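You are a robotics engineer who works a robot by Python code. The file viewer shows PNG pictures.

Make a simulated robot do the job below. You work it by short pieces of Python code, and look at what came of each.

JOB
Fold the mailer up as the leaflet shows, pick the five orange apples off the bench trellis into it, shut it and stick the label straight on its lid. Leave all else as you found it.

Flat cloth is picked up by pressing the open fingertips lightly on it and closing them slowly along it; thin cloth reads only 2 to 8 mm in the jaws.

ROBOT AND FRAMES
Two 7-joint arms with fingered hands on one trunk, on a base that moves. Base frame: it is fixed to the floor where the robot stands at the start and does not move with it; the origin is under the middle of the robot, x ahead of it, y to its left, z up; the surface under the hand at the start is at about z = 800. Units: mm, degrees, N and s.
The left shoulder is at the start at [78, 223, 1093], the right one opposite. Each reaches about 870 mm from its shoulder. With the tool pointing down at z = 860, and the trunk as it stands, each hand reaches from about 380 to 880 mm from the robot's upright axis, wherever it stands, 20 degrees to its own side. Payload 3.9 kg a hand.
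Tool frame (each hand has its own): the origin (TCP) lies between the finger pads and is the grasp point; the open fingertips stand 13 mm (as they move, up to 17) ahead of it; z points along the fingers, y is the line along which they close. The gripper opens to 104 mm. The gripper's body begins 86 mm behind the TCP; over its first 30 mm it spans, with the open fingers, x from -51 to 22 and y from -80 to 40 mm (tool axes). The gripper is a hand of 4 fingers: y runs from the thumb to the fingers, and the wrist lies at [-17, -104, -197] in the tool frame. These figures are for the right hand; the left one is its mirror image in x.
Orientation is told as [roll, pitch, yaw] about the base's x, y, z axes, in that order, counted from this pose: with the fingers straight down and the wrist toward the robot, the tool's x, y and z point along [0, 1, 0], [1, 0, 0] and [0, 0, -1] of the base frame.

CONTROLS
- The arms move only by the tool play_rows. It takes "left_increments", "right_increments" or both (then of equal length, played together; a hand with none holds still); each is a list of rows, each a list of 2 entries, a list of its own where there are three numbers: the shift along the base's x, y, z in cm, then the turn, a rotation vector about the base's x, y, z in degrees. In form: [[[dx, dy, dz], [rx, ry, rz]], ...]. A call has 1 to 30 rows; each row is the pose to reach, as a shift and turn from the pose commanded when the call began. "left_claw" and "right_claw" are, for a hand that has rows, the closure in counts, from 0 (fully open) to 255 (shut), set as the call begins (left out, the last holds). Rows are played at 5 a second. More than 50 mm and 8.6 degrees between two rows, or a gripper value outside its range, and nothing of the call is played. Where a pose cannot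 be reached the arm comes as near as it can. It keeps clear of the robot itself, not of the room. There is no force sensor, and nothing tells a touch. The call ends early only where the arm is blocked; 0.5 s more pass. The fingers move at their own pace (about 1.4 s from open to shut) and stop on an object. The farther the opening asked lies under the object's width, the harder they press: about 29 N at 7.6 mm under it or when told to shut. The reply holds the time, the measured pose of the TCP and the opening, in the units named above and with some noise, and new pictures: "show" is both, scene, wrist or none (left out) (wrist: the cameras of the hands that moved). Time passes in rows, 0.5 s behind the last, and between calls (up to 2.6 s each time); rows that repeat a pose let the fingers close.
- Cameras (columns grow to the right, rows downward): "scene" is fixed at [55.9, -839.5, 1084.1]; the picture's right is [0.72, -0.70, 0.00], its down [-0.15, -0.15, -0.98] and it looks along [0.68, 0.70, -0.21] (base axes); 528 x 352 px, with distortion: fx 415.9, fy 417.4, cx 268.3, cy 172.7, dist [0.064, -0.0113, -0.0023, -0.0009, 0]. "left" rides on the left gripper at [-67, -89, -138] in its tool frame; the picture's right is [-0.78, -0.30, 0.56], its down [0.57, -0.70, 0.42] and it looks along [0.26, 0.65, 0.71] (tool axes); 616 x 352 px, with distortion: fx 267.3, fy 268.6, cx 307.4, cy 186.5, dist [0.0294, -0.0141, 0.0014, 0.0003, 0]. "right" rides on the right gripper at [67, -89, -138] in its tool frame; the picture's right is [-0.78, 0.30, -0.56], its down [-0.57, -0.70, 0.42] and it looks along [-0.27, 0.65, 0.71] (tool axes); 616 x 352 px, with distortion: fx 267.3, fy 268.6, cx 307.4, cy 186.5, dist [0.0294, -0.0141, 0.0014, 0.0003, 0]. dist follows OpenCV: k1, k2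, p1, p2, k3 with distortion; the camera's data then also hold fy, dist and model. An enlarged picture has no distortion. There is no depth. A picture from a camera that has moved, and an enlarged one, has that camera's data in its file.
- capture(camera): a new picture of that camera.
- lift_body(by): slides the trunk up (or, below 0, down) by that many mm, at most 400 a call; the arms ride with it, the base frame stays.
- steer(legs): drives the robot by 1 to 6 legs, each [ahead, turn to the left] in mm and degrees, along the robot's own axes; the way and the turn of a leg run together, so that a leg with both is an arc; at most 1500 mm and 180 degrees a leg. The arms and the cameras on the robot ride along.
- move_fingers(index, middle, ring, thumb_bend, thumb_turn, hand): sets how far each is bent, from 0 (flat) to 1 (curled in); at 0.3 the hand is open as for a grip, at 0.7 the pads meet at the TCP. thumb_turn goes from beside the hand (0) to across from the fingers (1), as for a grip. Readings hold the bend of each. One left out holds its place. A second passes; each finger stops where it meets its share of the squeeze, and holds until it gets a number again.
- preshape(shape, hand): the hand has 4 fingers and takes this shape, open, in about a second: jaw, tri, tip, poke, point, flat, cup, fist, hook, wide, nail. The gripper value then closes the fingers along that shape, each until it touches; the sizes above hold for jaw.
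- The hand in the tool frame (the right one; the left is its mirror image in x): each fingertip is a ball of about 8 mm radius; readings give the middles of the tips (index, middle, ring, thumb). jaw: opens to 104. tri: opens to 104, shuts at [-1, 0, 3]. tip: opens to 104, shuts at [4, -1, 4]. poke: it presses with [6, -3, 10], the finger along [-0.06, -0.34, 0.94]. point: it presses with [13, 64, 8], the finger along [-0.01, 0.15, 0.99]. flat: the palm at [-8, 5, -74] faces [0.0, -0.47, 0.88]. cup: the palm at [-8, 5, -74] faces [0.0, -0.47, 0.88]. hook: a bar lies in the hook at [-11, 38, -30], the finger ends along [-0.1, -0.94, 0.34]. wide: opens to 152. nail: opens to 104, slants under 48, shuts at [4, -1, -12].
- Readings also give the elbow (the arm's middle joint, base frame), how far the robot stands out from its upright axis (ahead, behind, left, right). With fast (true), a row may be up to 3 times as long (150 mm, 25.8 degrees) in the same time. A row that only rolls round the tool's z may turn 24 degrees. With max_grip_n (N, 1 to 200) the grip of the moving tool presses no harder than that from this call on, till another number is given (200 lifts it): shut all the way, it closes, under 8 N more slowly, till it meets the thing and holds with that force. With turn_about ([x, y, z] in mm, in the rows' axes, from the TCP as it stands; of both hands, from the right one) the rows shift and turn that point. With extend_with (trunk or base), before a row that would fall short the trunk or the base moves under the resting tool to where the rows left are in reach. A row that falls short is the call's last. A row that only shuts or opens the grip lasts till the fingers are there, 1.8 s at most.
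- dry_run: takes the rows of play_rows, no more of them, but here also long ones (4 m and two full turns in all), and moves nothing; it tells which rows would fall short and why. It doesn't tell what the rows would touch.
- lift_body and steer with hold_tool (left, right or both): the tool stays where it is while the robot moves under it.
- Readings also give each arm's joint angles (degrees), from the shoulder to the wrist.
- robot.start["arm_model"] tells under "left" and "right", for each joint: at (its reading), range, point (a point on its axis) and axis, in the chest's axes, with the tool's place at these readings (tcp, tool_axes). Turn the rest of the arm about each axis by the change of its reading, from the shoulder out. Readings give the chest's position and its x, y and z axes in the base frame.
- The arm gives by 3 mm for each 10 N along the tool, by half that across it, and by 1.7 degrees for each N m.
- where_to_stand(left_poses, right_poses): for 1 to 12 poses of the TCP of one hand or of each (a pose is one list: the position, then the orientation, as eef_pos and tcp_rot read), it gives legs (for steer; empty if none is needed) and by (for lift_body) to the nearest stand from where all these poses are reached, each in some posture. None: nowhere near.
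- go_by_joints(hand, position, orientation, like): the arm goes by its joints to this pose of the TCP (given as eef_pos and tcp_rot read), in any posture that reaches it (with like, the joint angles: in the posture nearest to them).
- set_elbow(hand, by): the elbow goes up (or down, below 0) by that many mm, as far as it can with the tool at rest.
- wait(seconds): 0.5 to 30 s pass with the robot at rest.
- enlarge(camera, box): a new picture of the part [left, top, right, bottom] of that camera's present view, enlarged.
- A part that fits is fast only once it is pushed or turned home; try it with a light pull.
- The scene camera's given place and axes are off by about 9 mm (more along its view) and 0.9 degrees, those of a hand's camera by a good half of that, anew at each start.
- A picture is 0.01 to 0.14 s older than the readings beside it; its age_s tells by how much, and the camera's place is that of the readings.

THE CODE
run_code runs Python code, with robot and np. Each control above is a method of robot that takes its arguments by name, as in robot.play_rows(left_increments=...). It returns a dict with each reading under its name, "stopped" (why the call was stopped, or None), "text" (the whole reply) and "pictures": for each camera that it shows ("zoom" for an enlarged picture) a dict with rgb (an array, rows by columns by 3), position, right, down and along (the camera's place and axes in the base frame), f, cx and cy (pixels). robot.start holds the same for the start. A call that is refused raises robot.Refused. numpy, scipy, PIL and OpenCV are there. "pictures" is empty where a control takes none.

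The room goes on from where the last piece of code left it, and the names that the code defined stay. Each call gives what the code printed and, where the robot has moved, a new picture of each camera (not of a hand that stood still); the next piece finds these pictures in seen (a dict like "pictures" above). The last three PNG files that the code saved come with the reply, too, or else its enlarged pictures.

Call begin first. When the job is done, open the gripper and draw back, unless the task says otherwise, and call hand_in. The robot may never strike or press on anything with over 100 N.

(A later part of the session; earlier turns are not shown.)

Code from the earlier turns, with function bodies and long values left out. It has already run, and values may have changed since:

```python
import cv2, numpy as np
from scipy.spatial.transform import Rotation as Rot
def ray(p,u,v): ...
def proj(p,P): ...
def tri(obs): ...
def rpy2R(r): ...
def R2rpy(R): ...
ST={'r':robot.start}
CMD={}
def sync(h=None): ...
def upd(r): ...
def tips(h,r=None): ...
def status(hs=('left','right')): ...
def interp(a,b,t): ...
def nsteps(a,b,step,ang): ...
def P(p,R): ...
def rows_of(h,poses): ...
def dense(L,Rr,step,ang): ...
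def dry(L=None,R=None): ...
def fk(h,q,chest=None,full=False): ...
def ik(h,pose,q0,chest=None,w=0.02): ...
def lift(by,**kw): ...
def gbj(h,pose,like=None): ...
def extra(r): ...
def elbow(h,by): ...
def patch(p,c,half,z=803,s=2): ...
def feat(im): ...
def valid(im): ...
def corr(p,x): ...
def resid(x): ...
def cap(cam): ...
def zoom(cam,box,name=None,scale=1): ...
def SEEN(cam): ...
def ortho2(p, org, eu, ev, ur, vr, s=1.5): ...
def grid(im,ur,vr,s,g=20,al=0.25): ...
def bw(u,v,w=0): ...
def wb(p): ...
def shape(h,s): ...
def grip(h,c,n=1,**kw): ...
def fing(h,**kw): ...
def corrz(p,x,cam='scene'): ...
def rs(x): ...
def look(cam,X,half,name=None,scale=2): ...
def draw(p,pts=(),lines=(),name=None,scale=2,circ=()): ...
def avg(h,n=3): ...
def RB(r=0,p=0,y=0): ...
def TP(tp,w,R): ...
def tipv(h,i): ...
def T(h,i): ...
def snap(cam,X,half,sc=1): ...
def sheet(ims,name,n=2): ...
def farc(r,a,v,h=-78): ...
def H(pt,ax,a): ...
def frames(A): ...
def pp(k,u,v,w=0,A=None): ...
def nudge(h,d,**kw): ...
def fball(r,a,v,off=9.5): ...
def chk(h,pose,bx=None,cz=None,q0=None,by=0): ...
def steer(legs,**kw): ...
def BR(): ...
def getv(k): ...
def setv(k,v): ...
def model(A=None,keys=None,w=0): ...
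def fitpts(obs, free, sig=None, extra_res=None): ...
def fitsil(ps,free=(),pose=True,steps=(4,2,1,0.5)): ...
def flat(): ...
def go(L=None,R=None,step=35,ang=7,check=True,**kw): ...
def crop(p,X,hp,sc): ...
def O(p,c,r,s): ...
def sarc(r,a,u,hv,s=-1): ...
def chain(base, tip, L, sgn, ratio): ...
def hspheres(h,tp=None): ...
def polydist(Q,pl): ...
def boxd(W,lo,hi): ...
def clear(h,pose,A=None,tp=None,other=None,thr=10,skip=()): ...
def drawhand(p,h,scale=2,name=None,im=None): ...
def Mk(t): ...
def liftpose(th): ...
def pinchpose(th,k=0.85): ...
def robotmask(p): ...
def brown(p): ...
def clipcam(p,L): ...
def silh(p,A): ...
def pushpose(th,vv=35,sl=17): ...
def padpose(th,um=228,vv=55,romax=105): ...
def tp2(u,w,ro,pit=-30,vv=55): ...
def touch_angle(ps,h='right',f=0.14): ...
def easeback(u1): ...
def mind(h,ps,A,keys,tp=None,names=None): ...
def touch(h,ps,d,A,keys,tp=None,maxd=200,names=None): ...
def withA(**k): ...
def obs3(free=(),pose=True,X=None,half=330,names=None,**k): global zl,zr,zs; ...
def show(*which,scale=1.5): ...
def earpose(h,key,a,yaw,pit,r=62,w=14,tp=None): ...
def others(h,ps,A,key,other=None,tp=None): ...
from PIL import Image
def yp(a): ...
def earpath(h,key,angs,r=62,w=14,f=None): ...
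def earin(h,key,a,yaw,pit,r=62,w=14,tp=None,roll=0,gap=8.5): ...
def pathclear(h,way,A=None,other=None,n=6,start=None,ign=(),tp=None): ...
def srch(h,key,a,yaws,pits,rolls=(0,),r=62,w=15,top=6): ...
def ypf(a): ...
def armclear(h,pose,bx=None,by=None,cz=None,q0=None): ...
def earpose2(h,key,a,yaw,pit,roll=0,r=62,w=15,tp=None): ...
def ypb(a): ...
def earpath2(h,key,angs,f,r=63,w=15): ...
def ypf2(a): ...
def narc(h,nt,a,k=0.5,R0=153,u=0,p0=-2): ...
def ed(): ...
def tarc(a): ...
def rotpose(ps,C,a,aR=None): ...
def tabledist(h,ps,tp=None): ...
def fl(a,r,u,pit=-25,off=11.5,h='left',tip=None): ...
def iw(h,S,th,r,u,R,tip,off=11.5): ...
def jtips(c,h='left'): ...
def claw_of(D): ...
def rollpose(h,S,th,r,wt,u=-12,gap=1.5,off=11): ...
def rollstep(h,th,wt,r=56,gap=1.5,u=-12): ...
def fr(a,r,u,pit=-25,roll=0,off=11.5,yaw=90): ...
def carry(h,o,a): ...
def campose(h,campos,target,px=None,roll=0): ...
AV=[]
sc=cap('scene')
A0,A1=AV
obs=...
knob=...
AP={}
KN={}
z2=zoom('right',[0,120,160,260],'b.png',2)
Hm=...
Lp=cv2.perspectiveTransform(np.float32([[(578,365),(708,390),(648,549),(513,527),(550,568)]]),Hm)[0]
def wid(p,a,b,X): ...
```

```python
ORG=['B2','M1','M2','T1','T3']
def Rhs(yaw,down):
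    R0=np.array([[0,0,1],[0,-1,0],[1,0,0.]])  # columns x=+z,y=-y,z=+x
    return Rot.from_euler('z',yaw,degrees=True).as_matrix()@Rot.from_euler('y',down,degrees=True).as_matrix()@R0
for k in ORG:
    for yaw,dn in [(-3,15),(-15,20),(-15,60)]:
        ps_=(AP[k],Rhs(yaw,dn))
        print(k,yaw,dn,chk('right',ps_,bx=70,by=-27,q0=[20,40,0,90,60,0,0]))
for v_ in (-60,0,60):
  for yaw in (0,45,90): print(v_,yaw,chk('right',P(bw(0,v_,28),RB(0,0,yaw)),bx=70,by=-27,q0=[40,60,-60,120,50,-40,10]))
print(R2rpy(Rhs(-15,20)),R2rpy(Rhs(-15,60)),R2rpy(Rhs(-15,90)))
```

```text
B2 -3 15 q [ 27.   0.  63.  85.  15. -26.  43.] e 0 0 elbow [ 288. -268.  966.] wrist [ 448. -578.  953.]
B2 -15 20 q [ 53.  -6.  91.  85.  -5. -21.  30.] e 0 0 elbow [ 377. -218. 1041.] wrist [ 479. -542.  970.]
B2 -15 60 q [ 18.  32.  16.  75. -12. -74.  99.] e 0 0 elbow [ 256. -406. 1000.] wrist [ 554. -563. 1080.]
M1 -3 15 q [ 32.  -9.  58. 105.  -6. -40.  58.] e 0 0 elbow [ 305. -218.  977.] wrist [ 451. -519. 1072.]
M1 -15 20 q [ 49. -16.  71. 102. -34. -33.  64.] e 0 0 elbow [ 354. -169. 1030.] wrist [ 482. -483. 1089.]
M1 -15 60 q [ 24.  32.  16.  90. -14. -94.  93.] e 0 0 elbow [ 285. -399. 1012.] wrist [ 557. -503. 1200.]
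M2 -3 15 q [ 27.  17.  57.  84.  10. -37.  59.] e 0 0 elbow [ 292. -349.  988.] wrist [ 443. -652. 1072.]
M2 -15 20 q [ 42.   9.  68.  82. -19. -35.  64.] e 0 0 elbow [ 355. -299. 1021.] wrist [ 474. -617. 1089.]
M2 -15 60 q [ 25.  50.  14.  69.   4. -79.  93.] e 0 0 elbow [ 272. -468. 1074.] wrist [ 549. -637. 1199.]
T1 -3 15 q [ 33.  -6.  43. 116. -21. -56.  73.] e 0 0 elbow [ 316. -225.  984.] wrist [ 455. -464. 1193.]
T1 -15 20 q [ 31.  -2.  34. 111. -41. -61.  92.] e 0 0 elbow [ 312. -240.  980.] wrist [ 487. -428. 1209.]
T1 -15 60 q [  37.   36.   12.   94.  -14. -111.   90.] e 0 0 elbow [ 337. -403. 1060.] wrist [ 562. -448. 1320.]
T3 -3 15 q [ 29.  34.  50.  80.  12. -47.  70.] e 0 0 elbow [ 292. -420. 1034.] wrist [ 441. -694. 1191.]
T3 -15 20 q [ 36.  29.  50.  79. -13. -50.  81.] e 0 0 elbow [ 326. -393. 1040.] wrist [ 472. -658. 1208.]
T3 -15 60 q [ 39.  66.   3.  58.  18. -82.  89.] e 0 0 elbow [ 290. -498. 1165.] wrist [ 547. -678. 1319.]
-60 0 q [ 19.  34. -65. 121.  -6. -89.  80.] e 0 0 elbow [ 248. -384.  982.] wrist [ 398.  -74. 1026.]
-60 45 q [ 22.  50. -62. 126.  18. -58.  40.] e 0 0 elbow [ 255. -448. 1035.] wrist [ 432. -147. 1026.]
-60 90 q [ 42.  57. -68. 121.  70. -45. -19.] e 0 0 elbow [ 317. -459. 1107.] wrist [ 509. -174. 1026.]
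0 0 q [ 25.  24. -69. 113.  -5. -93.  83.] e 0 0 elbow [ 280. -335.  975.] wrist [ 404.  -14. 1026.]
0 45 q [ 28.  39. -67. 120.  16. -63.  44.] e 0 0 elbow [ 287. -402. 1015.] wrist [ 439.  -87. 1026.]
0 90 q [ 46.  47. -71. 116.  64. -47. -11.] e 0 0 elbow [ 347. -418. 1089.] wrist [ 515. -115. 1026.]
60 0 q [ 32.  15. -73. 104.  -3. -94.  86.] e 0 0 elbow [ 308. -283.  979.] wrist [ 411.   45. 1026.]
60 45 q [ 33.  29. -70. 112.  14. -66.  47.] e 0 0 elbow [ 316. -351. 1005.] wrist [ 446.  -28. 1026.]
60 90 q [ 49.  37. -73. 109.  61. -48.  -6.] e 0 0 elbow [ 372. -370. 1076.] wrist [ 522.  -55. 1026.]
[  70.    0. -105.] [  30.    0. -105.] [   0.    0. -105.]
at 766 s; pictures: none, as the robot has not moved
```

```python
steer([[108,0]],hold_tool='left')
Rg=Rhs(-5,20)
def pre(k,d,R=None): 
    R=Rg if R is None else R
    return (AP[k]+R@np.array([1,0,-d]),R)
p_=pre('M1',130)
q=ik('right',p_,[20,10,50,100,0,-40,60])[0];print(q.round())
grip('right',75,1)
try: go(R=p_,step=40,ang=8)
except RuntimeError as e: print(e);gbj('right',p_,like=q)
def applepic(k,nm,half=90):
    z=look('right',AP[k],half);im=draw(z,pts=[AP[k]],scale=1,circ=[],name=None)
    d=(AP[k]-z['position'])@np.array(z['along']);uv=proj(z,AP[k])[0]
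    cv2.circle(im,tuple(np.round(uv).astype(int)),int(25.5*z['f']/d),(0,255,255),1,cv2.LINE_AA);return im
p=cap('right');draw(p,pts=list(AP.values()),name='a.png',scale=2)
```

```text
{}
left pos [426.1 298.4 963.3] rot [  0.3 -10.2 -60. ] err [0. 0. 0.] [0. 0. 0.] gap 11.8 jaw q [ -16   24   33  138   83 -102  -46]
right pos [ 466.8 -771.5 1070.4] rot [ 19.9 -43.1 -34.3] err [0. 0. 0.] [0. 0. 0.] gap 37.8 jaw q [-57  69  36  92  40  13  57]
t 768.8 chest [67.5, -26.1, 1220.7] base [68.5, -27.8, -0.5] stopped None
[ 14.  -7.  49. 129.  -4. -58.  66.]
right 75 [[11.7, 44.1, 3.7], [-11.2, 44.0, 2.6], [-32.8, 43.1, -0.4], [-1.6, -44.9, 3.2]] [0.42, 0.42, 0.42, 0.43, 0.99] 72.4 {}
right pos [ 518.  -623.8 1083.8] rot [ 70.1   0.4 -95.2] err [ 0.3 -1.3  0.6] [ 0.4 -0.1 -0.2] gap 72.3 jaw q [ -8  12  34 128  -4 -55  96]
t 772.2 chest [68.0, -26.0, 1220.5] base [68.4, -27.8, -0.5] stopped None
at 772 s; pictures: scene, right, a.png
```

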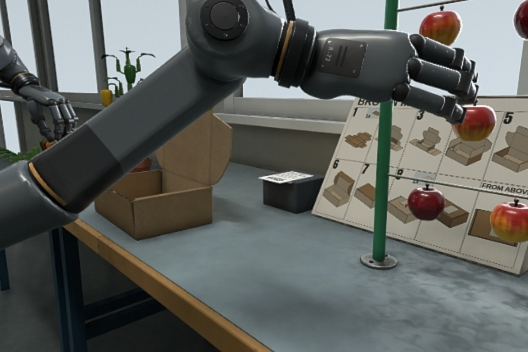

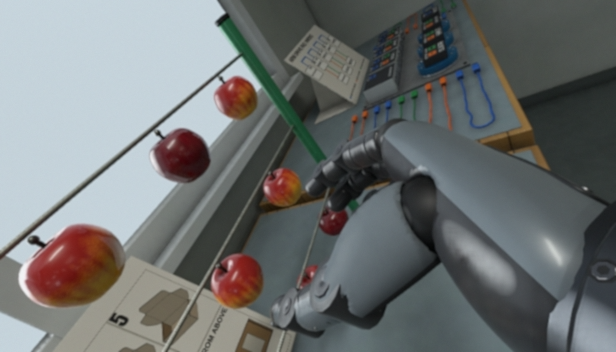

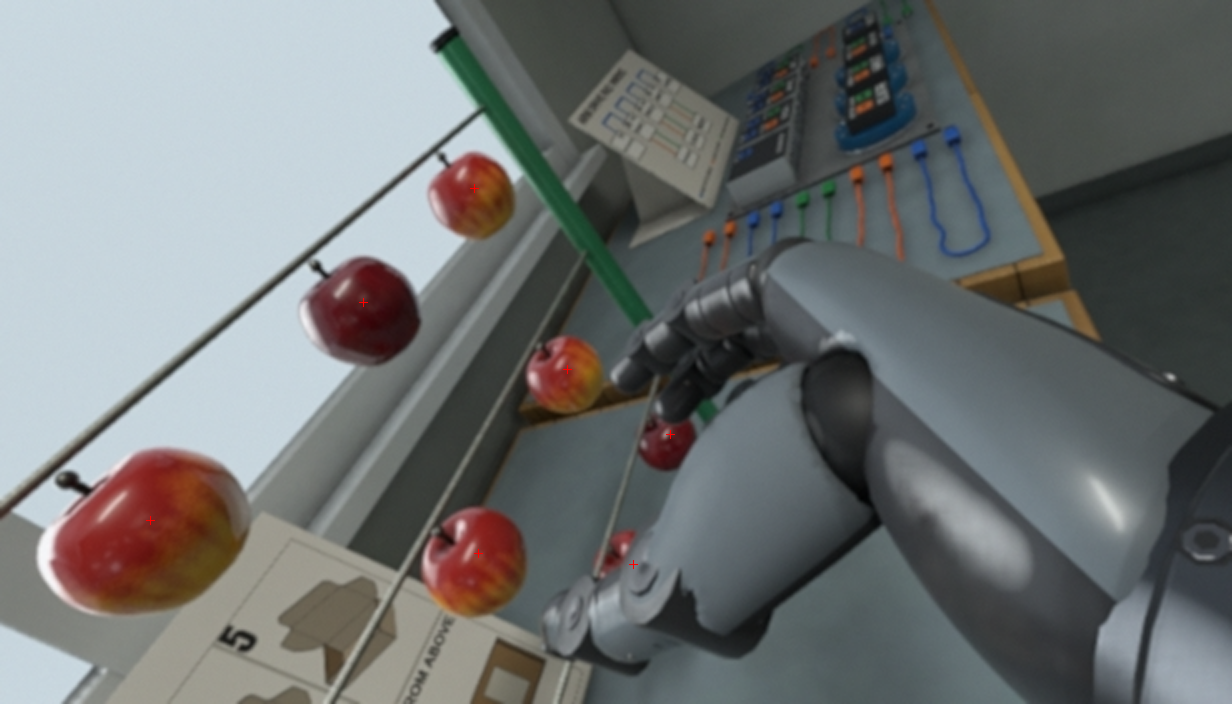

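```python
A2=p
o3={'T1':(145,531),'T2':(360,311),'T3':(472,196),'M1':(475,562),'M2':(565,374),'B3':(668,443)}
for k,c_ in o3.items():
    X,res=tri([O(A0,*obs[k][0],2),O(A1,*obs[k][1],2),O(A2,*c_,2),O(A2,*c_,2)]);print(k,X.round(1),(X-AP[k]).round(1),np.round(res,1));AP[k]=X
Rg=Rhs(-5,15)
go(R=pre('M1',60),step=20,quiet=True)
i1=applepic('M1','')
go(R=pre('M1',-3),step=12)
i2=applepic('M1','')
i3=draw(look('scene',AP['M1'],110),scale=1)
sheet([i1,i2],'a.png');Image.fromarray(i3).resize((1056,704)).save('b.png')
```

```text
T1 [ 643.5 -576.6 1157.2] [-0.3  1.8 -0.7] [1.5 2.5 1.6 1.6]
T2 [ 637.3 -691.8 1156.4] [ 1.6  1.3 -1. ] [2.1 2.3 2.  2. ]
T3 [ 631.7 -807.6 1155.4] [ 2.4  0.4 -1.4] [2.4 2.4 2.3 2.3]
M1 [ 639.7 -631.1 1037.2] [ 0.7  2.  -0.6] [2.2 2.8 1.9 1.9]
M2 [ 633.4 -766.3 1036.2] [ 2.1  0.7 -1.1] [2.2 1.9 1.8 1.8]
B3 [ 628.4 -802.6  917.1] [ 1.8  2.6 -2.2] [3.6 4.4 3.6 3.6]
right pos [ 644.3 -630.7 1038.5] rot [ 74.9   0.  -94.9] err [1.5 0.7 1.1] [0.  0.1 0.1] gap 72.3 jaw q [  7  12  28 101 -21 -38 108]
t 775.0 chest [67.0, -26.9, 1219.7] base [68.4, -27.8, -0.5] stopped None
at 775 s; pictures: scene, right, a.png, b.png
```

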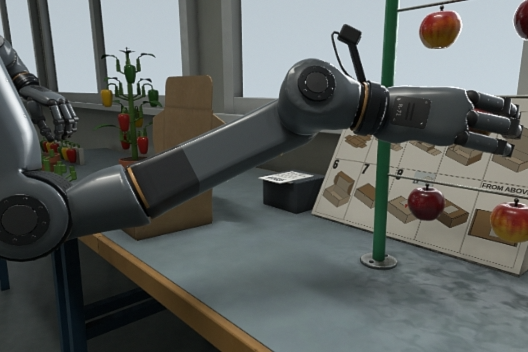

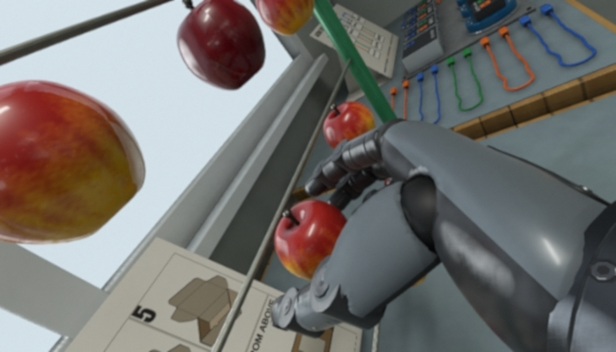

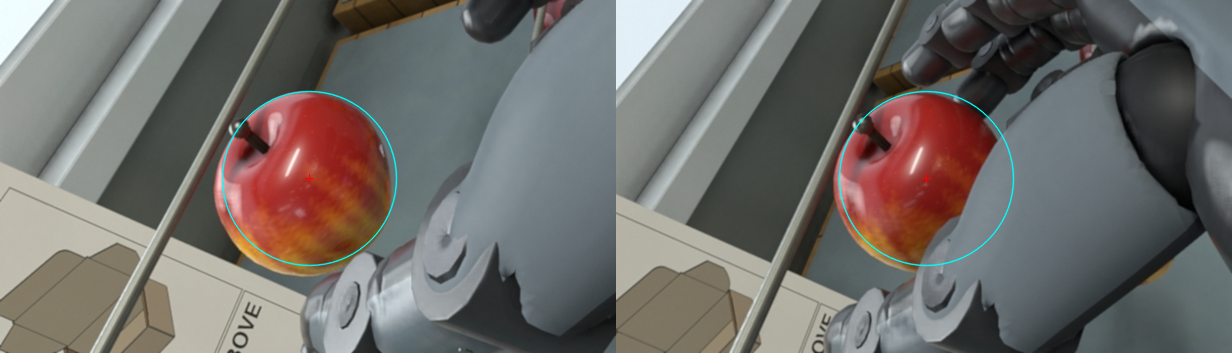

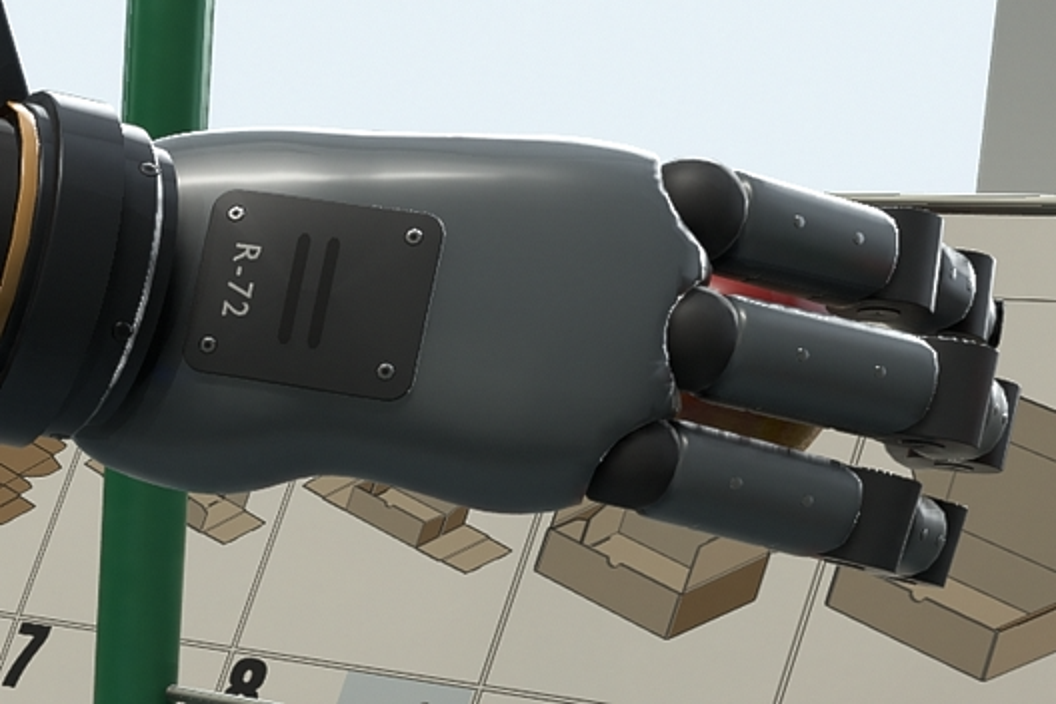

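```python
grip('right',255,4,max_grip_n=15)
status(('right',))
def about(ps,K,axis,a):
    M=Rot.from_rotvec(np.radians(a)*np.array(axis,float)/np.linalg.norm(axis)).as_matrix()
    return (K+M@(ps[0]-K),M@ps[1])
g0=CMD['right'];K=AP['M1']+[0,0,27];ax=-g0[1][:,1]
ims=[applepic('M1','',60)]
for a in (-12,-24,-36):
    go(R=about(g0,K,ax,a),step=6,ang=4);print(ST['r']['right_fingertips'])
    ims.append(applepic('M1','',60))
sheet(ims,'a.png')
```

```text
right 255 [[9.5, 31.4, 4.4], [-10.9, 28.8, 4.7], [-32.6, 24.3, -0.3], [-0.2, -29.4, 2.7]] [0.52, 0.54, 0.58, 0.56, 1.0] 41.7 {}
right pos [ 643.  -631.4 1037.3] rot [ 74.9   0.  -94.9] err [ 0.2  0.  -0.1] [0.  0.1 0.1] gap 41.7 jaw q [  7  12  28 101 -21 -38 108]
t 777.2 chest [66.5, -26.9, 1219.7] base [68.4, -27.8, -0.5] stopped None
right pos [ 649.2 -631.  1039.4] rot [ 86.6   0.1 -94.8] err [0.9 0.9 0.7] [0.1 0.4 0.2] gap 41.7 jaw q [  9   7  33  95 -31 -21 119]
t 778.3 chest [66.8, -26.8, 1219.4] base [68.4, -27.8, -0.5] stopped None
[[9.5, 31.4, 4.4], [-10.9, 28.8, 4.7], [-32.6, 24.3, -0.3], [-0.2, -29.4, 2.7]]
right pos [ 653.4 -631.8 1040.7] rot [ 98.7  -0.1 -95. ] err [-0.   0.5 -0.3] [-0.1  0.3 -0. ] gap 41.6 jaw q [ 19  -3  47  87 -38  -1 118]
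t 779.5 chest [66.4, -27.3, 1219.6] base [68.4, -27.8, -0.5] stopped None
[[9.5, 31.4, 4.4], [-10.9, 28.8, 4.7], [-32.6, 24.3, -0.3], [-0.2, -29.4, 2.7]]
right pos [ 657.6 -633.1 1043.7] rot [110.9   0.1 -94.9] err [-0.3 -0.4 -0.7] [0.1 0.1 0.1] gap 41.6 jaw q [ 28  -6  58  79 -33  16 112]
t 780.5 chest [67.5, -27.0, 1220.2] base [68.4, -27.8, -0.5] stopped None
[[9.5, 31.4, 4.4], [-10.9, 28.8, 4.7], [-32.6, 24.3, -0.3], [-0.2, -29.4, 2.7]]
at 781 s; pictures: scene, right, a.png
```

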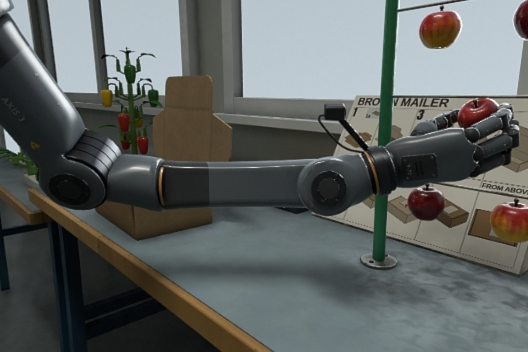

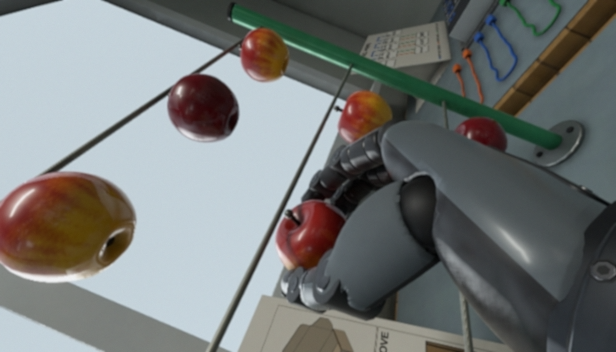

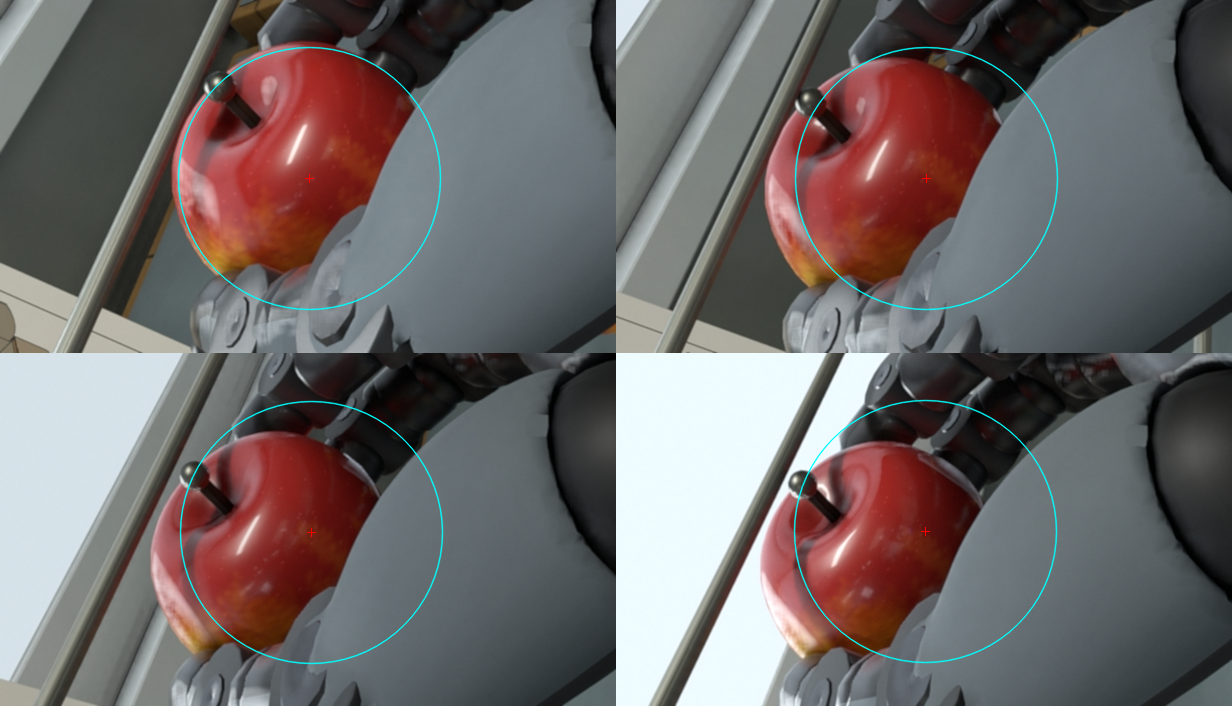

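```python
print(ST['r']['right_elbow'])
g1=CMD['right'];ims=[]
for d in (4,9,18):
    go(R=(g1[0]+np.array([-0.6,0,-0.8])*d,g1[1]),step=3);print(ST['r']['right_fingertips'])
    ims.append(applepic('M1','',70))
sheet(ims,'a.png')
```

```text
[289.6, -231.9, 969.4]
right pos [ 655.3 -633.  1041.9] rot [110.8   0.  -94.9] err [-0.2 -0.3  0.7] [0.  0.2 0.1] gap 41.6 jaw q [ 27  -6  56  80 -30  15 110]
t 781.2 chest [67.2, -27.0, 1220.1] base [68.4, -27.8, -0.5] stopped None
[[9.5, 31.4, 4.4], [-10.9, 28.8, 4.7], [-32.6, 24.3, -0.3], [-0.2, -29.4, 2.7]]
right pos [ 653.1 -632.4 1037.7] rot [110.8   0.  -94.9] err [0.6 0.3 0.5] [0.  0.2 0.1] gap 41.6 jaw q [ 25  -5  54  81 -24  14 106]
t 782.0 chest [67.4, -26.9, 1219.9] base [68.4, -27.8, -0.5] stopped None
[[9.5, 31.4, 4.4], [-10.9, 28.8, 4.7], [-32.6, 24.3, -0.3], [-0.2, -29.4, 2.7]]
right pos [ 647.5 -632.8 1029.1] rot [110.8   0.  -94.9] err [ 0.4 -0.1 -0.9] [0.  0.2 0.1] gap 41.6 jaw q [ 23  -5  52  82 -18  14 102]
t 783.0 chest [67.1, -27.0, 1220.5] base [68.4, -27.8, -0.5] stopped None
[[9.5, 31.4, 4.4], [-10.9, 28.8, 4.7], [-32.6, 24.3, -0.3], [-0.2, -29.4, 2.7]]
at 783 s; pictures: scene, right, a.png
```

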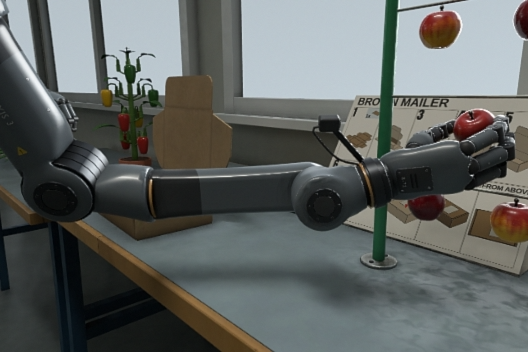

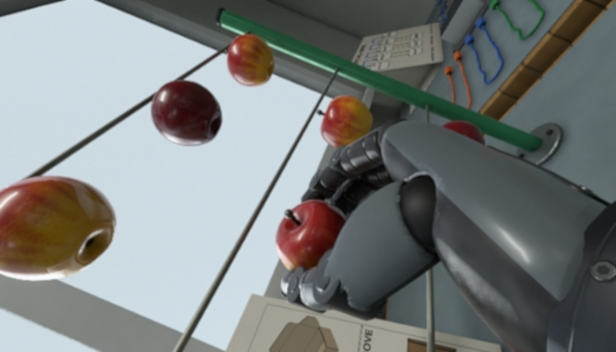

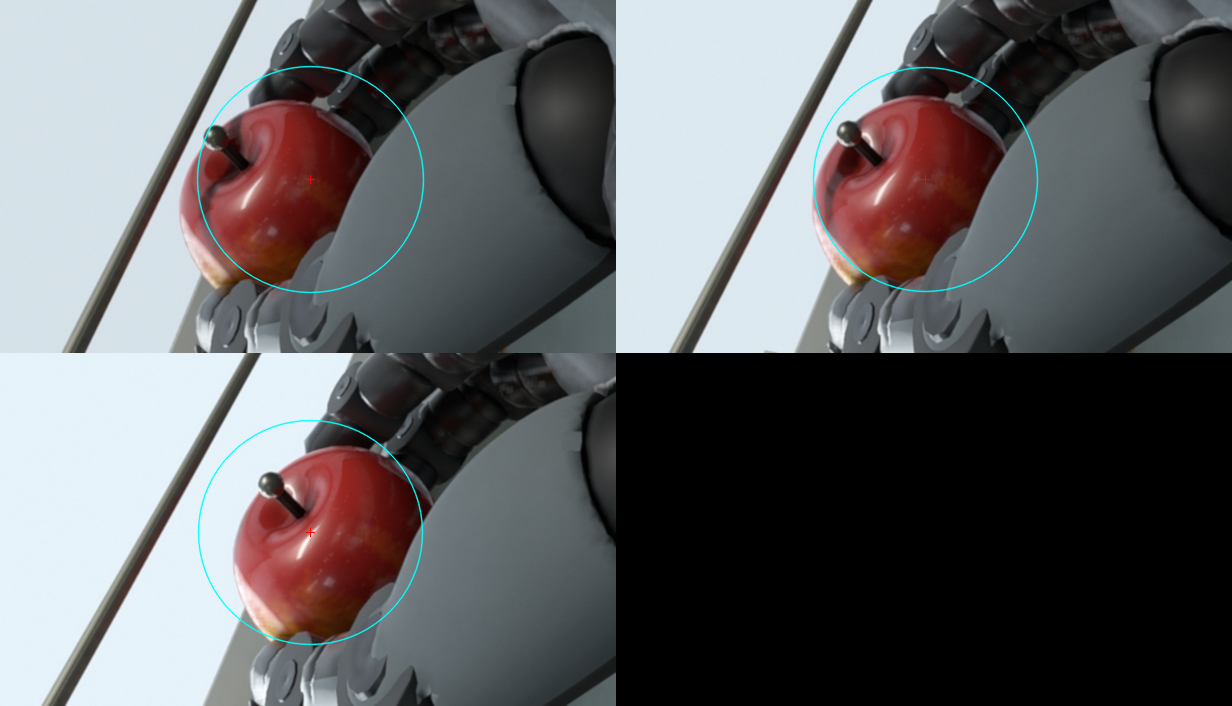

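```python
def tobox(u,v,yaw):
    p,R=CMD['right']
    w1=(np.array([535,p[1],p[2]+5]),Rhs(-5,-5))
    w2=(np.array([520,(p[1]-330)/2,max(1030,min(p[2],1080))]),rpy2R([45,-15,-50]))
    w3=(np.array([490,-300,990]),rpy2R([5,-15,10]))
    w4=P(bw(min(u,0),v-40,140),RB(0,-5,yaw*0.8))
    w5=P(bw(u,v,110),RB(0,0,yaw))
    return [w1,w2,w3,w4,w5]
way=tobox(18,58,90)
pathclear('right',way+[P(bw(18,58,24),RB(0,0,90))],other=CMD['left'])
go(R=way,step=35,ang=7)
obs3([],pose=True);show('s','l','r')
```

```text
-> [  93. -617.  233.] {}
  -> [  61. -468.  228.] {}
  -> [  12. -291.  188.] {}
  -> [ -0.  18. 140.] {}
  -> [ 18.  58. 110.] {'Tk:wrist': 11}
  -> [18. 58. 24.] {'Tk:wrist': 7, 'Lid:wrist': 6, 'EBL:index': 5, 'EBL:middle': 4, 'EBL:ring': 4, 'TL:index': 9, 'TL:middle': 8, 'IL:index': 7, 'IL:middle': 6, 'IL:ring': 6, 'TL:ring': 8, 'floor:indextip': 11, 'floor:middletip': 11, 'EFL:index': 11}
Traceback (most recent call last):
  File "code177", line 11, in <module>
    go(R=way,step=35,ang=7)
    ~~^^^^^^^^^^^^^^^^^^^^^
  File "code42", line 10, in go
    raise RuntimeError('DRY: '+' | '.join(l[:330] for l in t.split('\n') if 'fall short' in l))
RuntimeError: DRY: right hand would fall short: row 20, 26, 27, 28, 29, 30 (row 20: joint 1, 4 at its end (1 is at the shoulder); short by 12.0 mm and 3.0 degrees; another posture of the arm reaches the last pose; with extend_with the robot looks for a place from which the rows are in reach)
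at 783 s; pictures: scene
```

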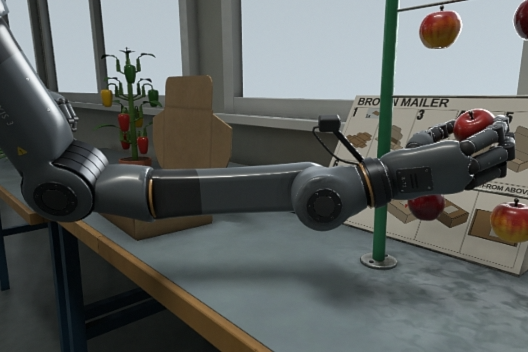

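```python
def dryok(h,way):
    out=dense(way if h=='left' else None,way if h=='right' else None,35,7);N=len(out[h])
    w=out[h] if N<=30 else [out[h][int(i)] for i in np.linspace(0,N-1,30)]
    t=robot.dry_run(**{h+'_increments':rows_of(h,w)})['text']
    return [l[:260] for l in t.split('\n') if 'fall short' in l] or 'ok'
def tobox(u,v,yaw):
    p,R=CMD['right']
    w1=(np.array([545,p[1],p[2]+5]),Rhs(-5,-5))
    w2=(np.array([535,(p[1]-400)/2,985]),rpy2R([35,-10,-55]))
    w3=(np.array([545,-350,925]),rpy2R([5,-5,5]))
    w3b=(np.array([500,-220,925]),rpy2R([0,-5,55]))
    w4=P(bw(min(u,0),v-40,125),RB(0,-3,yaw*0.9))
    w5=P(bw(u,v,105),RB(0,0,yaw))
    return [w1,w2,w3,w3b,w4,w5]
way=tobox(10,52,90)
for w_ in way: print(chk('right',w_))
pathclear('right',way+[P(bw(10,52,24),RB(0,0,90))],other=CMD['left'])
print(dryok('right',way))
```

```text
q [ -3.  -3.  38. 109. -14. -11. 107.] e 0 0 elbow [ 141. -254.  930.] wrist [ 361. -512. 1001.]
q [-25.  34.  20. 130.  19. -56.  69.] e 0 0 elbow [  34. -416. 1002.] wrist [ 357. -483. 1116.]
q [-51. 119.  10. 124.   2. -15. 111.] e 0 0 elbow [ 184. -514. 1327.] wrist [ 427. -394. 1109.]
q [  -4.   54.   -3.  117. -102.   65.  143.] e 0 0 elbow [ 146. -484. 1047.] wrist [ 444. -329. 1112.]
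q [  27.   29.  -31.  106. -119.   75.  151.] e 0 0 elbow [ 296. -366. 1003.] wrist [ 497. -112. 1117.]
q [  36.   25.  -38.   93. -116.   74.  144.] e 0 0 elbow [ 336. -334. 1020.] wrist [ 531.  -64. 1103.]
  -> [ 103. -616.  233.] {}
  -> [  80. -502.  184.] {}
  -> [  72. -335.  124.] {}
  -> [  13. -211.  124.] {}
  -> [  0.  12. 125.] {}
  -> [ 10.  52. 105.] {}
  -> [10. 52. 24.] {'EBL:middle': 10, 'EBL:ring': 10, 'floor:indextip': 11, 'floor:middletip': 11, 'EFL:index': 12}
ok
at 783 s; pictures: scene
```

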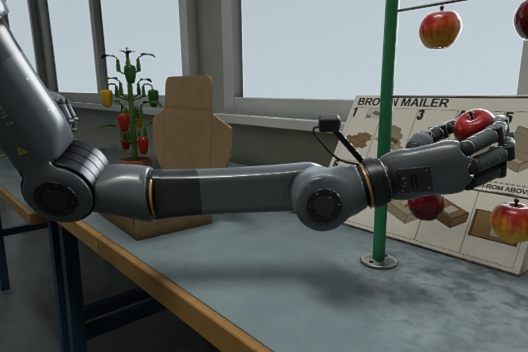

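```python
go(R=way[:3],step=35,ang=7)
go(R=way[3:],step=35,ang=7)
print(ST['r']['right_fingertips'])
obs3([],pose=True);show('s','l','r')
```

```text
right pos [ 544.5 -347.4  924.6] rot [ 4.8 -5.1  5. ] err [-0.5  2.6 -0.4] [-0.2 -0.1 -0. ] gap 41.3 jaw q [-14 100 -20 131  29 -28  73]
t 788.1 chest [66.8, -26.6, 1220.9] base [68.4, -27.8, -0.5] stopped None
right pos [525.   40.5 907.2] rot [ 0.1 -0.1 83.9] err [-0.6 -1.1  0.7] [0.1 0.1 0.2] gap 41.4 jaw q [ 52  40 -64 115  68 -57  -7]
t 792.0 chest [66.3, -27.0, 1219.2] base [68.4, -27.8, -0.5] stopped None
[[9.8, 29.4, 4.3], [-10.6, 29.3, 2.8], [-32.6, 24.3, -0.3], [-0.2, -29.4, 2.7]]
{'x': 509.5, 'y': -10.5, 'a': -6.1}
at 792 s; pictures: scene, right, a.png, b.png, c.png
```

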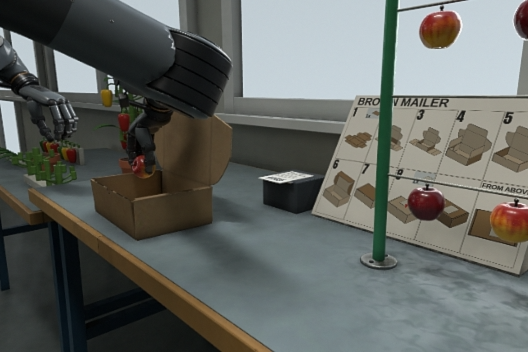

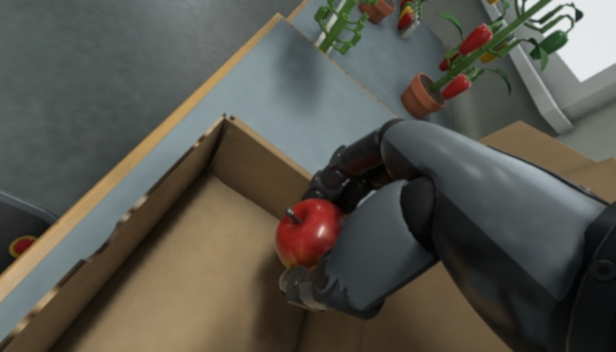

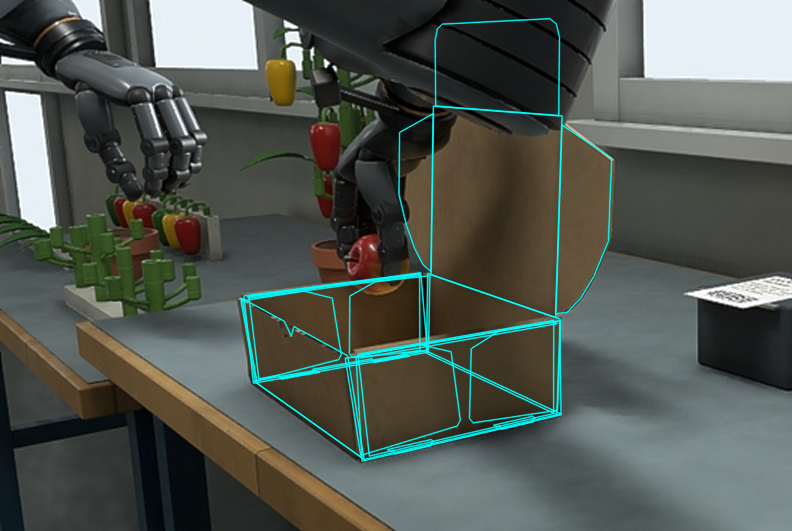

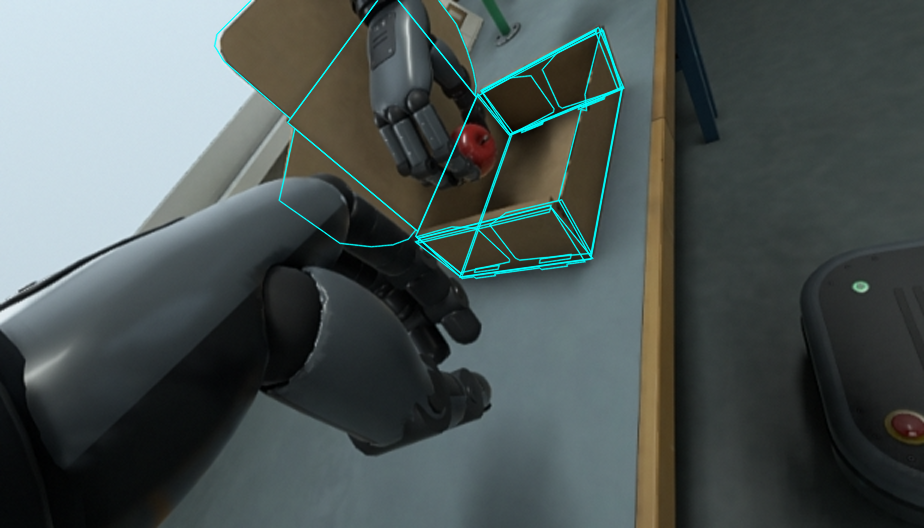

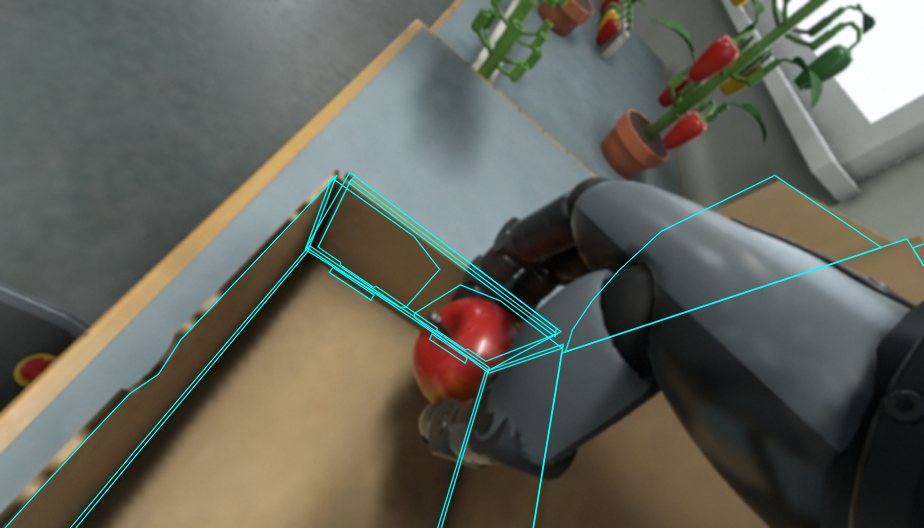

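```python
def place(u,v,yaw,c=112,w=23.5):
    go(R=P(bw(u,v,45),RB(0,0,yaw)),step=20,quiet=True)
    go(R=P(bw(u,v,w),RB(0,0,yaw)),step=6)
    grip('right',c,2)
    go(R=P(bw(u,v,125),RB(0,0,yaw)),step=15,quiet=True)
place(12,53,90)
go(R=P(bw(0,-110,150),RB(0,0,80)),step=30,quiet=True)
upd(robot.wait(seconds=1))
obs3([],pose=False);show('r','l')
```

```text
right pos [526.1  41.8 827.5] rot [ 0.1 -0.1 83.8] err [-1.   0.9  2.5] [ 0.1  0.1 -0.1] gap 41.4 jaw q [ 47  36 -69 106  62 -50 -12]
t 794.2 chest [66.1, -26.9, 1219.3] base [68.4, -27.8, -0.6] stopped None
right 112 [[10.1, 36.7, 4.0], [-11.2, 37.1, 3.7], [-33.6, 37.2, 0.5], [0.2, -38.2, 3.2]] [0.48, 0.48, 0.48, 0.48, 1.0] 58.2 {}
at 801 s; pictures: scene, right, a.png, b.png
```

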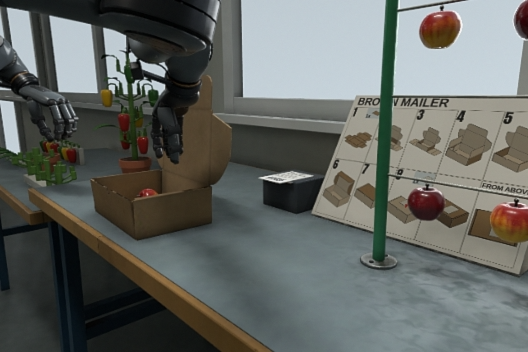

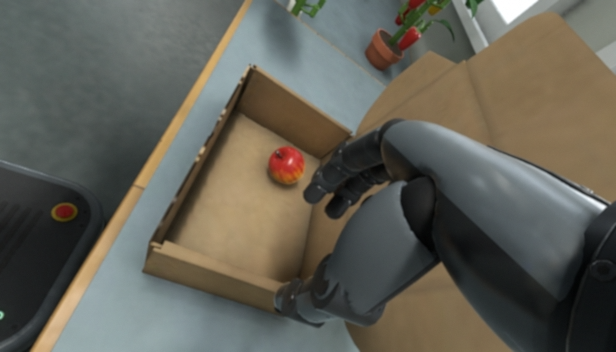

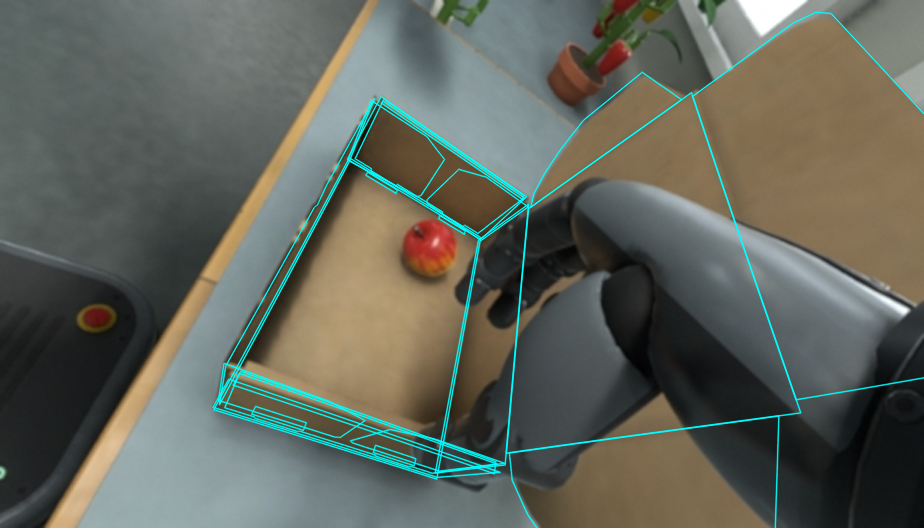

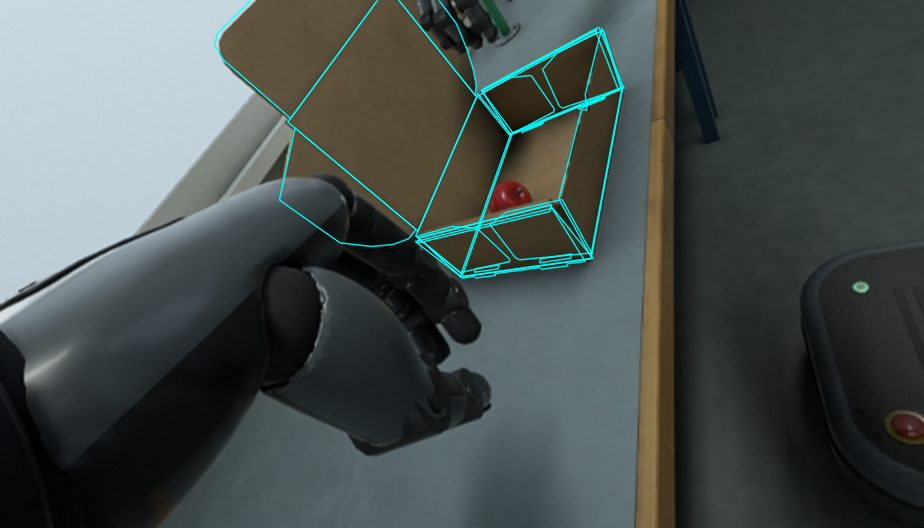

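```python
def totree(k,R):
    p_=pre(k,115,R)
    w=[(np.array([500,-220,935]),rpy2R([0,-5,55])),(np.array([540,-350,935]),rpy2R([5,-5,5])),
       (np.array([520,(p_[0][1]-400)/2,np.clip(p_[0][2]-60,960,1060)]),rpy2R([35,-10,-55])),p_]
    return w
def approach(k,R):
    w=totree(k,R)
    go(R=w[:2],step=35,quiet=True,rc=75);go(R=w[2:],step=35)
    go(R=pre(k,55,R),step=20,quiet=True)
    return applepic(k,'')
def pick(k,R,roll=-32):
    go(R=pre(k,-3,R),step=12,quiet=True);i1=applepic(k,'')
    grip('right',255,4,max_grip_n=15)
    assert 36<ST['r']['right_finger_gap']<50
    g0=CMD['right'];K=AP[k]+[0,0,27];ax=-g0[1][:,1]
    go(R=[about(g0,K,ax,roll*f) for f in (0.33,0.66,1)],step=6,ang=4)
    g1=CMD['right']
    go(R=(g1[0]+np.array([-0.6,0,-0.8])*16,g1[1]),step=3);print(ST['r']['right_fingertips'])
    return [i1,applepic(k,'')]
Rg=Rhs(-5,15)
i0=approach('M2',Rg)
sheet([i0]+pick('M2',Rg),'a.png')
```

```text
right pos [ 523.  -756.4 1066.7] rot [ 74.8  -0.1 -95.1] err [ 0.   0.2 -0.2] [-0.1  0.2 -0.1] gap 73.0 jaw q [-11  30  39 103  11 -36 102]
t 808.7 chest [67.7, -26.3, 1220.2] base [68.4, -27.8, -0.5] stopped None
right 255 [[9.2, 26.4, 3.1], [-11.0, 29.7, 4.0], [-31.3, 21.8, 0.4], [-0.1, -30.8, 3.2]] [0.55, 0.53, 0.59, 0.56, 1.0] 40.6 {}
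right pos [ 650.8 -767.9 1041.7] rot [106.7   0.2 -94.9] err [ 0.6 -0.2 -0.4] [0.2 0.3 0.1] gap 40.1 jaw q [ 22  22  45  61   1  11 100]
t 816.0 chest [68.0, -26.2, 1220.0] base [68.4, -27.8, -0.5] stopped None
right pos [ 639.1 -767.9 1030.2] rot [106.6   0.2 -94.9] err [-1.5 -0.2  0.9] [0.2 0.4 0.1] gap 40.1 jaw q [ 20  22  45  62   2  12 100]
t 817.6 chest [67.7, -26.3, 1220.0] base [68.4, -27.8, -0.5] stopped None
[[9.2, 26.4, 3.1], [-11.0, 29.7, 4.0], [-31.3, 21.8, 0.4], [0.9, -31.0, 3.1]]
at 818 s; pictures: scene, right, a.png
```

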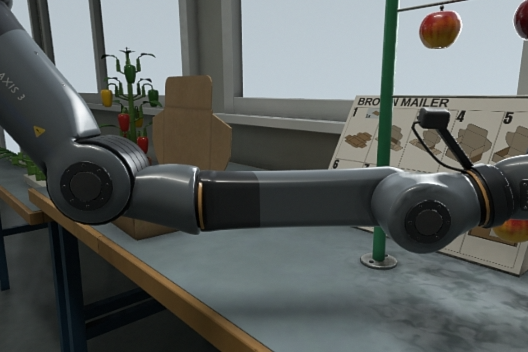

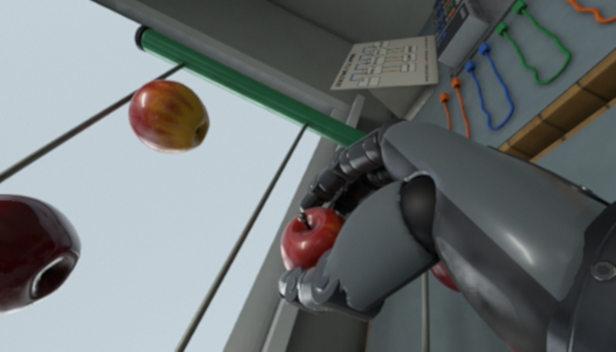

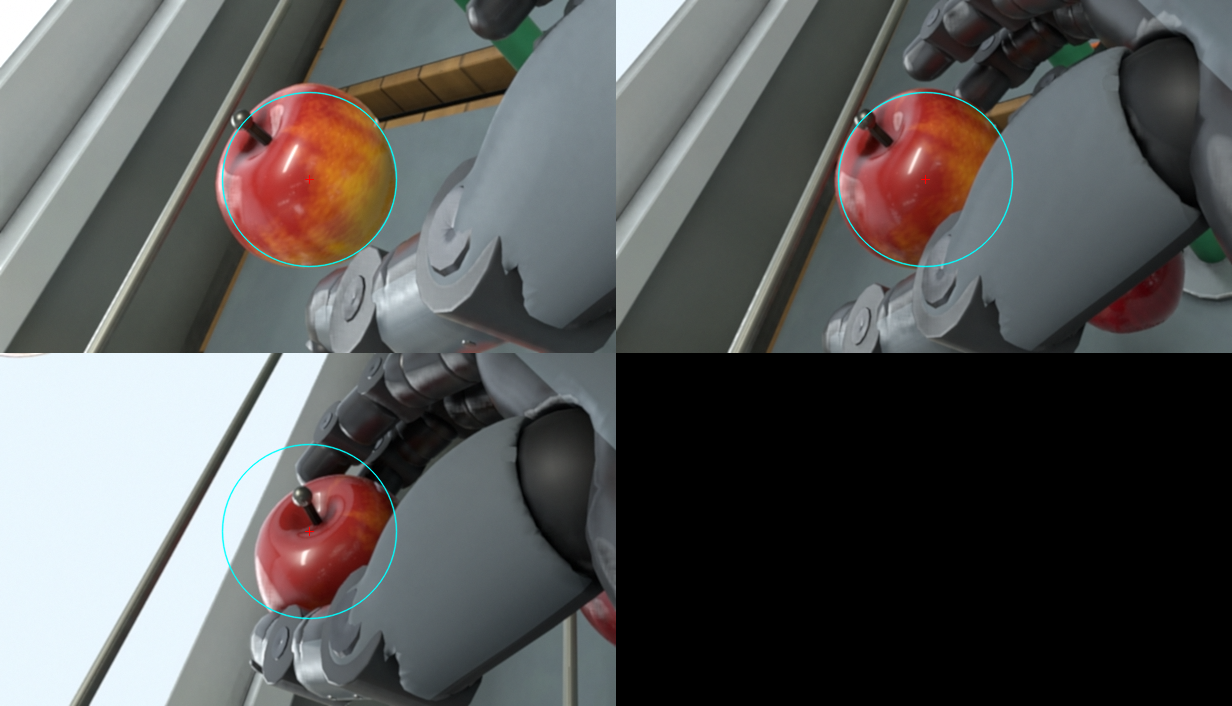

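```python
def findapples(p,n=None):
    im=p['rgb'].astype(float);m=((im[...,0]>1.9*im[...,2])&(im[...,0]>1.55*im[...,1])&(im[...,0]>70)).astype(np.uint8)
    return m
def deliver(u,v,yaw,w=25.5):
    way=tobox(u,v,yaw)
    go(R=way[:3],step=35,ang=7,quiet=True);go(R=way[3:],step=35,ang=7,quiet=True)
    print(ST['r']['right_fingertips'],ST['r']['right_finger_gap'])
    assert ST['r']['right_finger_gap']>34
    place(u,v,yaw,w=w)
    go(R=P(bw(0,-110,150),RB(0,0,80)),step=30,quiet=True)
    upd(robot.wait(seconds=1))
    global zb
    zb=look('right',bw(0,0,25),175)
    draw(zb,lines=model(keys=['floor']),name='a.png',scale=2)
deliver(14,-14,90)
```

```text
Traceback (most recent call last):
  File "code182", line 15, in <module>
    deliver(14,-14,90)
    ~~~~~~~^^^^^^^^^^^
  File "code182", line 6, in deliver
    go(R=way[:3],step=35,ang=7,quiet=True);go(R=way[3:],step=35,ang=7,quiet=True)
                                           ~~^^^^^^^^^^^^^^^^^^^^^^^^^^^^^^^^^^^^
  File "code42", line 10, in go
    raise RuntimeError('DRY: '+' | '.join(l[:330] for l in t.split('\n') if 'fall short' in l))
RuntimeError: DRY: right hand would fall short: row 12, 13, 14, 15 (row 12: joint 1, 2 at its end (1 is at the shoulder); short by 22.0 mm and 3.0 degrees; another posture of the arm reaches the last pose; with extend_with the robot looks for a place from which the rows are in reach)
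at 823 s; pictures: scene, right
```

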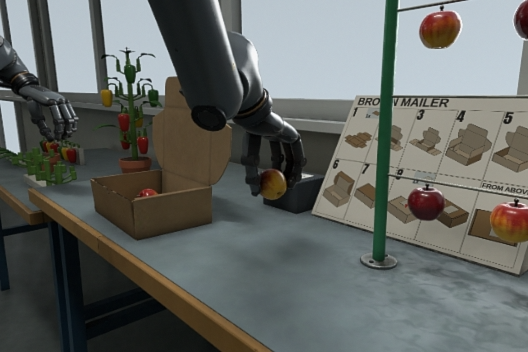

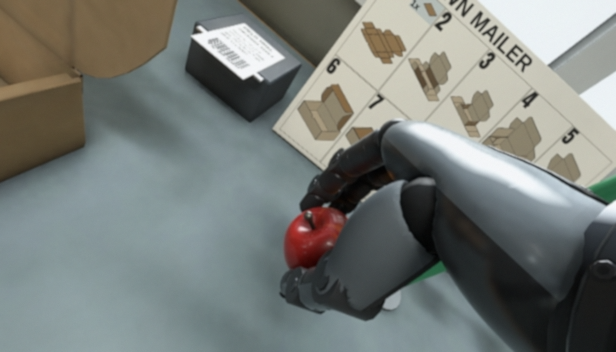

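```python
status(('right',));print(ST['r']['right_elbow'])
elbow('right',-150)
way=tobox(14,-14,90)[3:]
print(dryok('right',way))
```

```text
right pos [ 546.4 -348.3  926.4] rot [ 5.  -4.8  5.2] err [1.4 1.7 1.4] [-0.   0.2  0.2] gap 39.3 jaw q [-46 120   6 124   2 -14 112]
t 823.4 chest [66.5, -26.8, 1218.5] base [68.4, -27.8, -0.6] stopped None
[185.2, -509.2, 1330.9]
{'right hand out of reach, approached as far as the arm can': 'row 1'} [176.3, -516.8, 1321.7] [-56.6, 116.8, 17.0, 124.2, 9.3, -16.2, 102.7]
['right hand would fall short: row 12, 13, 14, 15 (row 12: joint 1, 2 at its end (1 is at the shoulder); short by 22.0 mm and 3.0 degrees; another posture of the arm reaches the last pose; with extend_with the robot looks for a place from which the rows are in r']
at 824 s; pictures: scene
```

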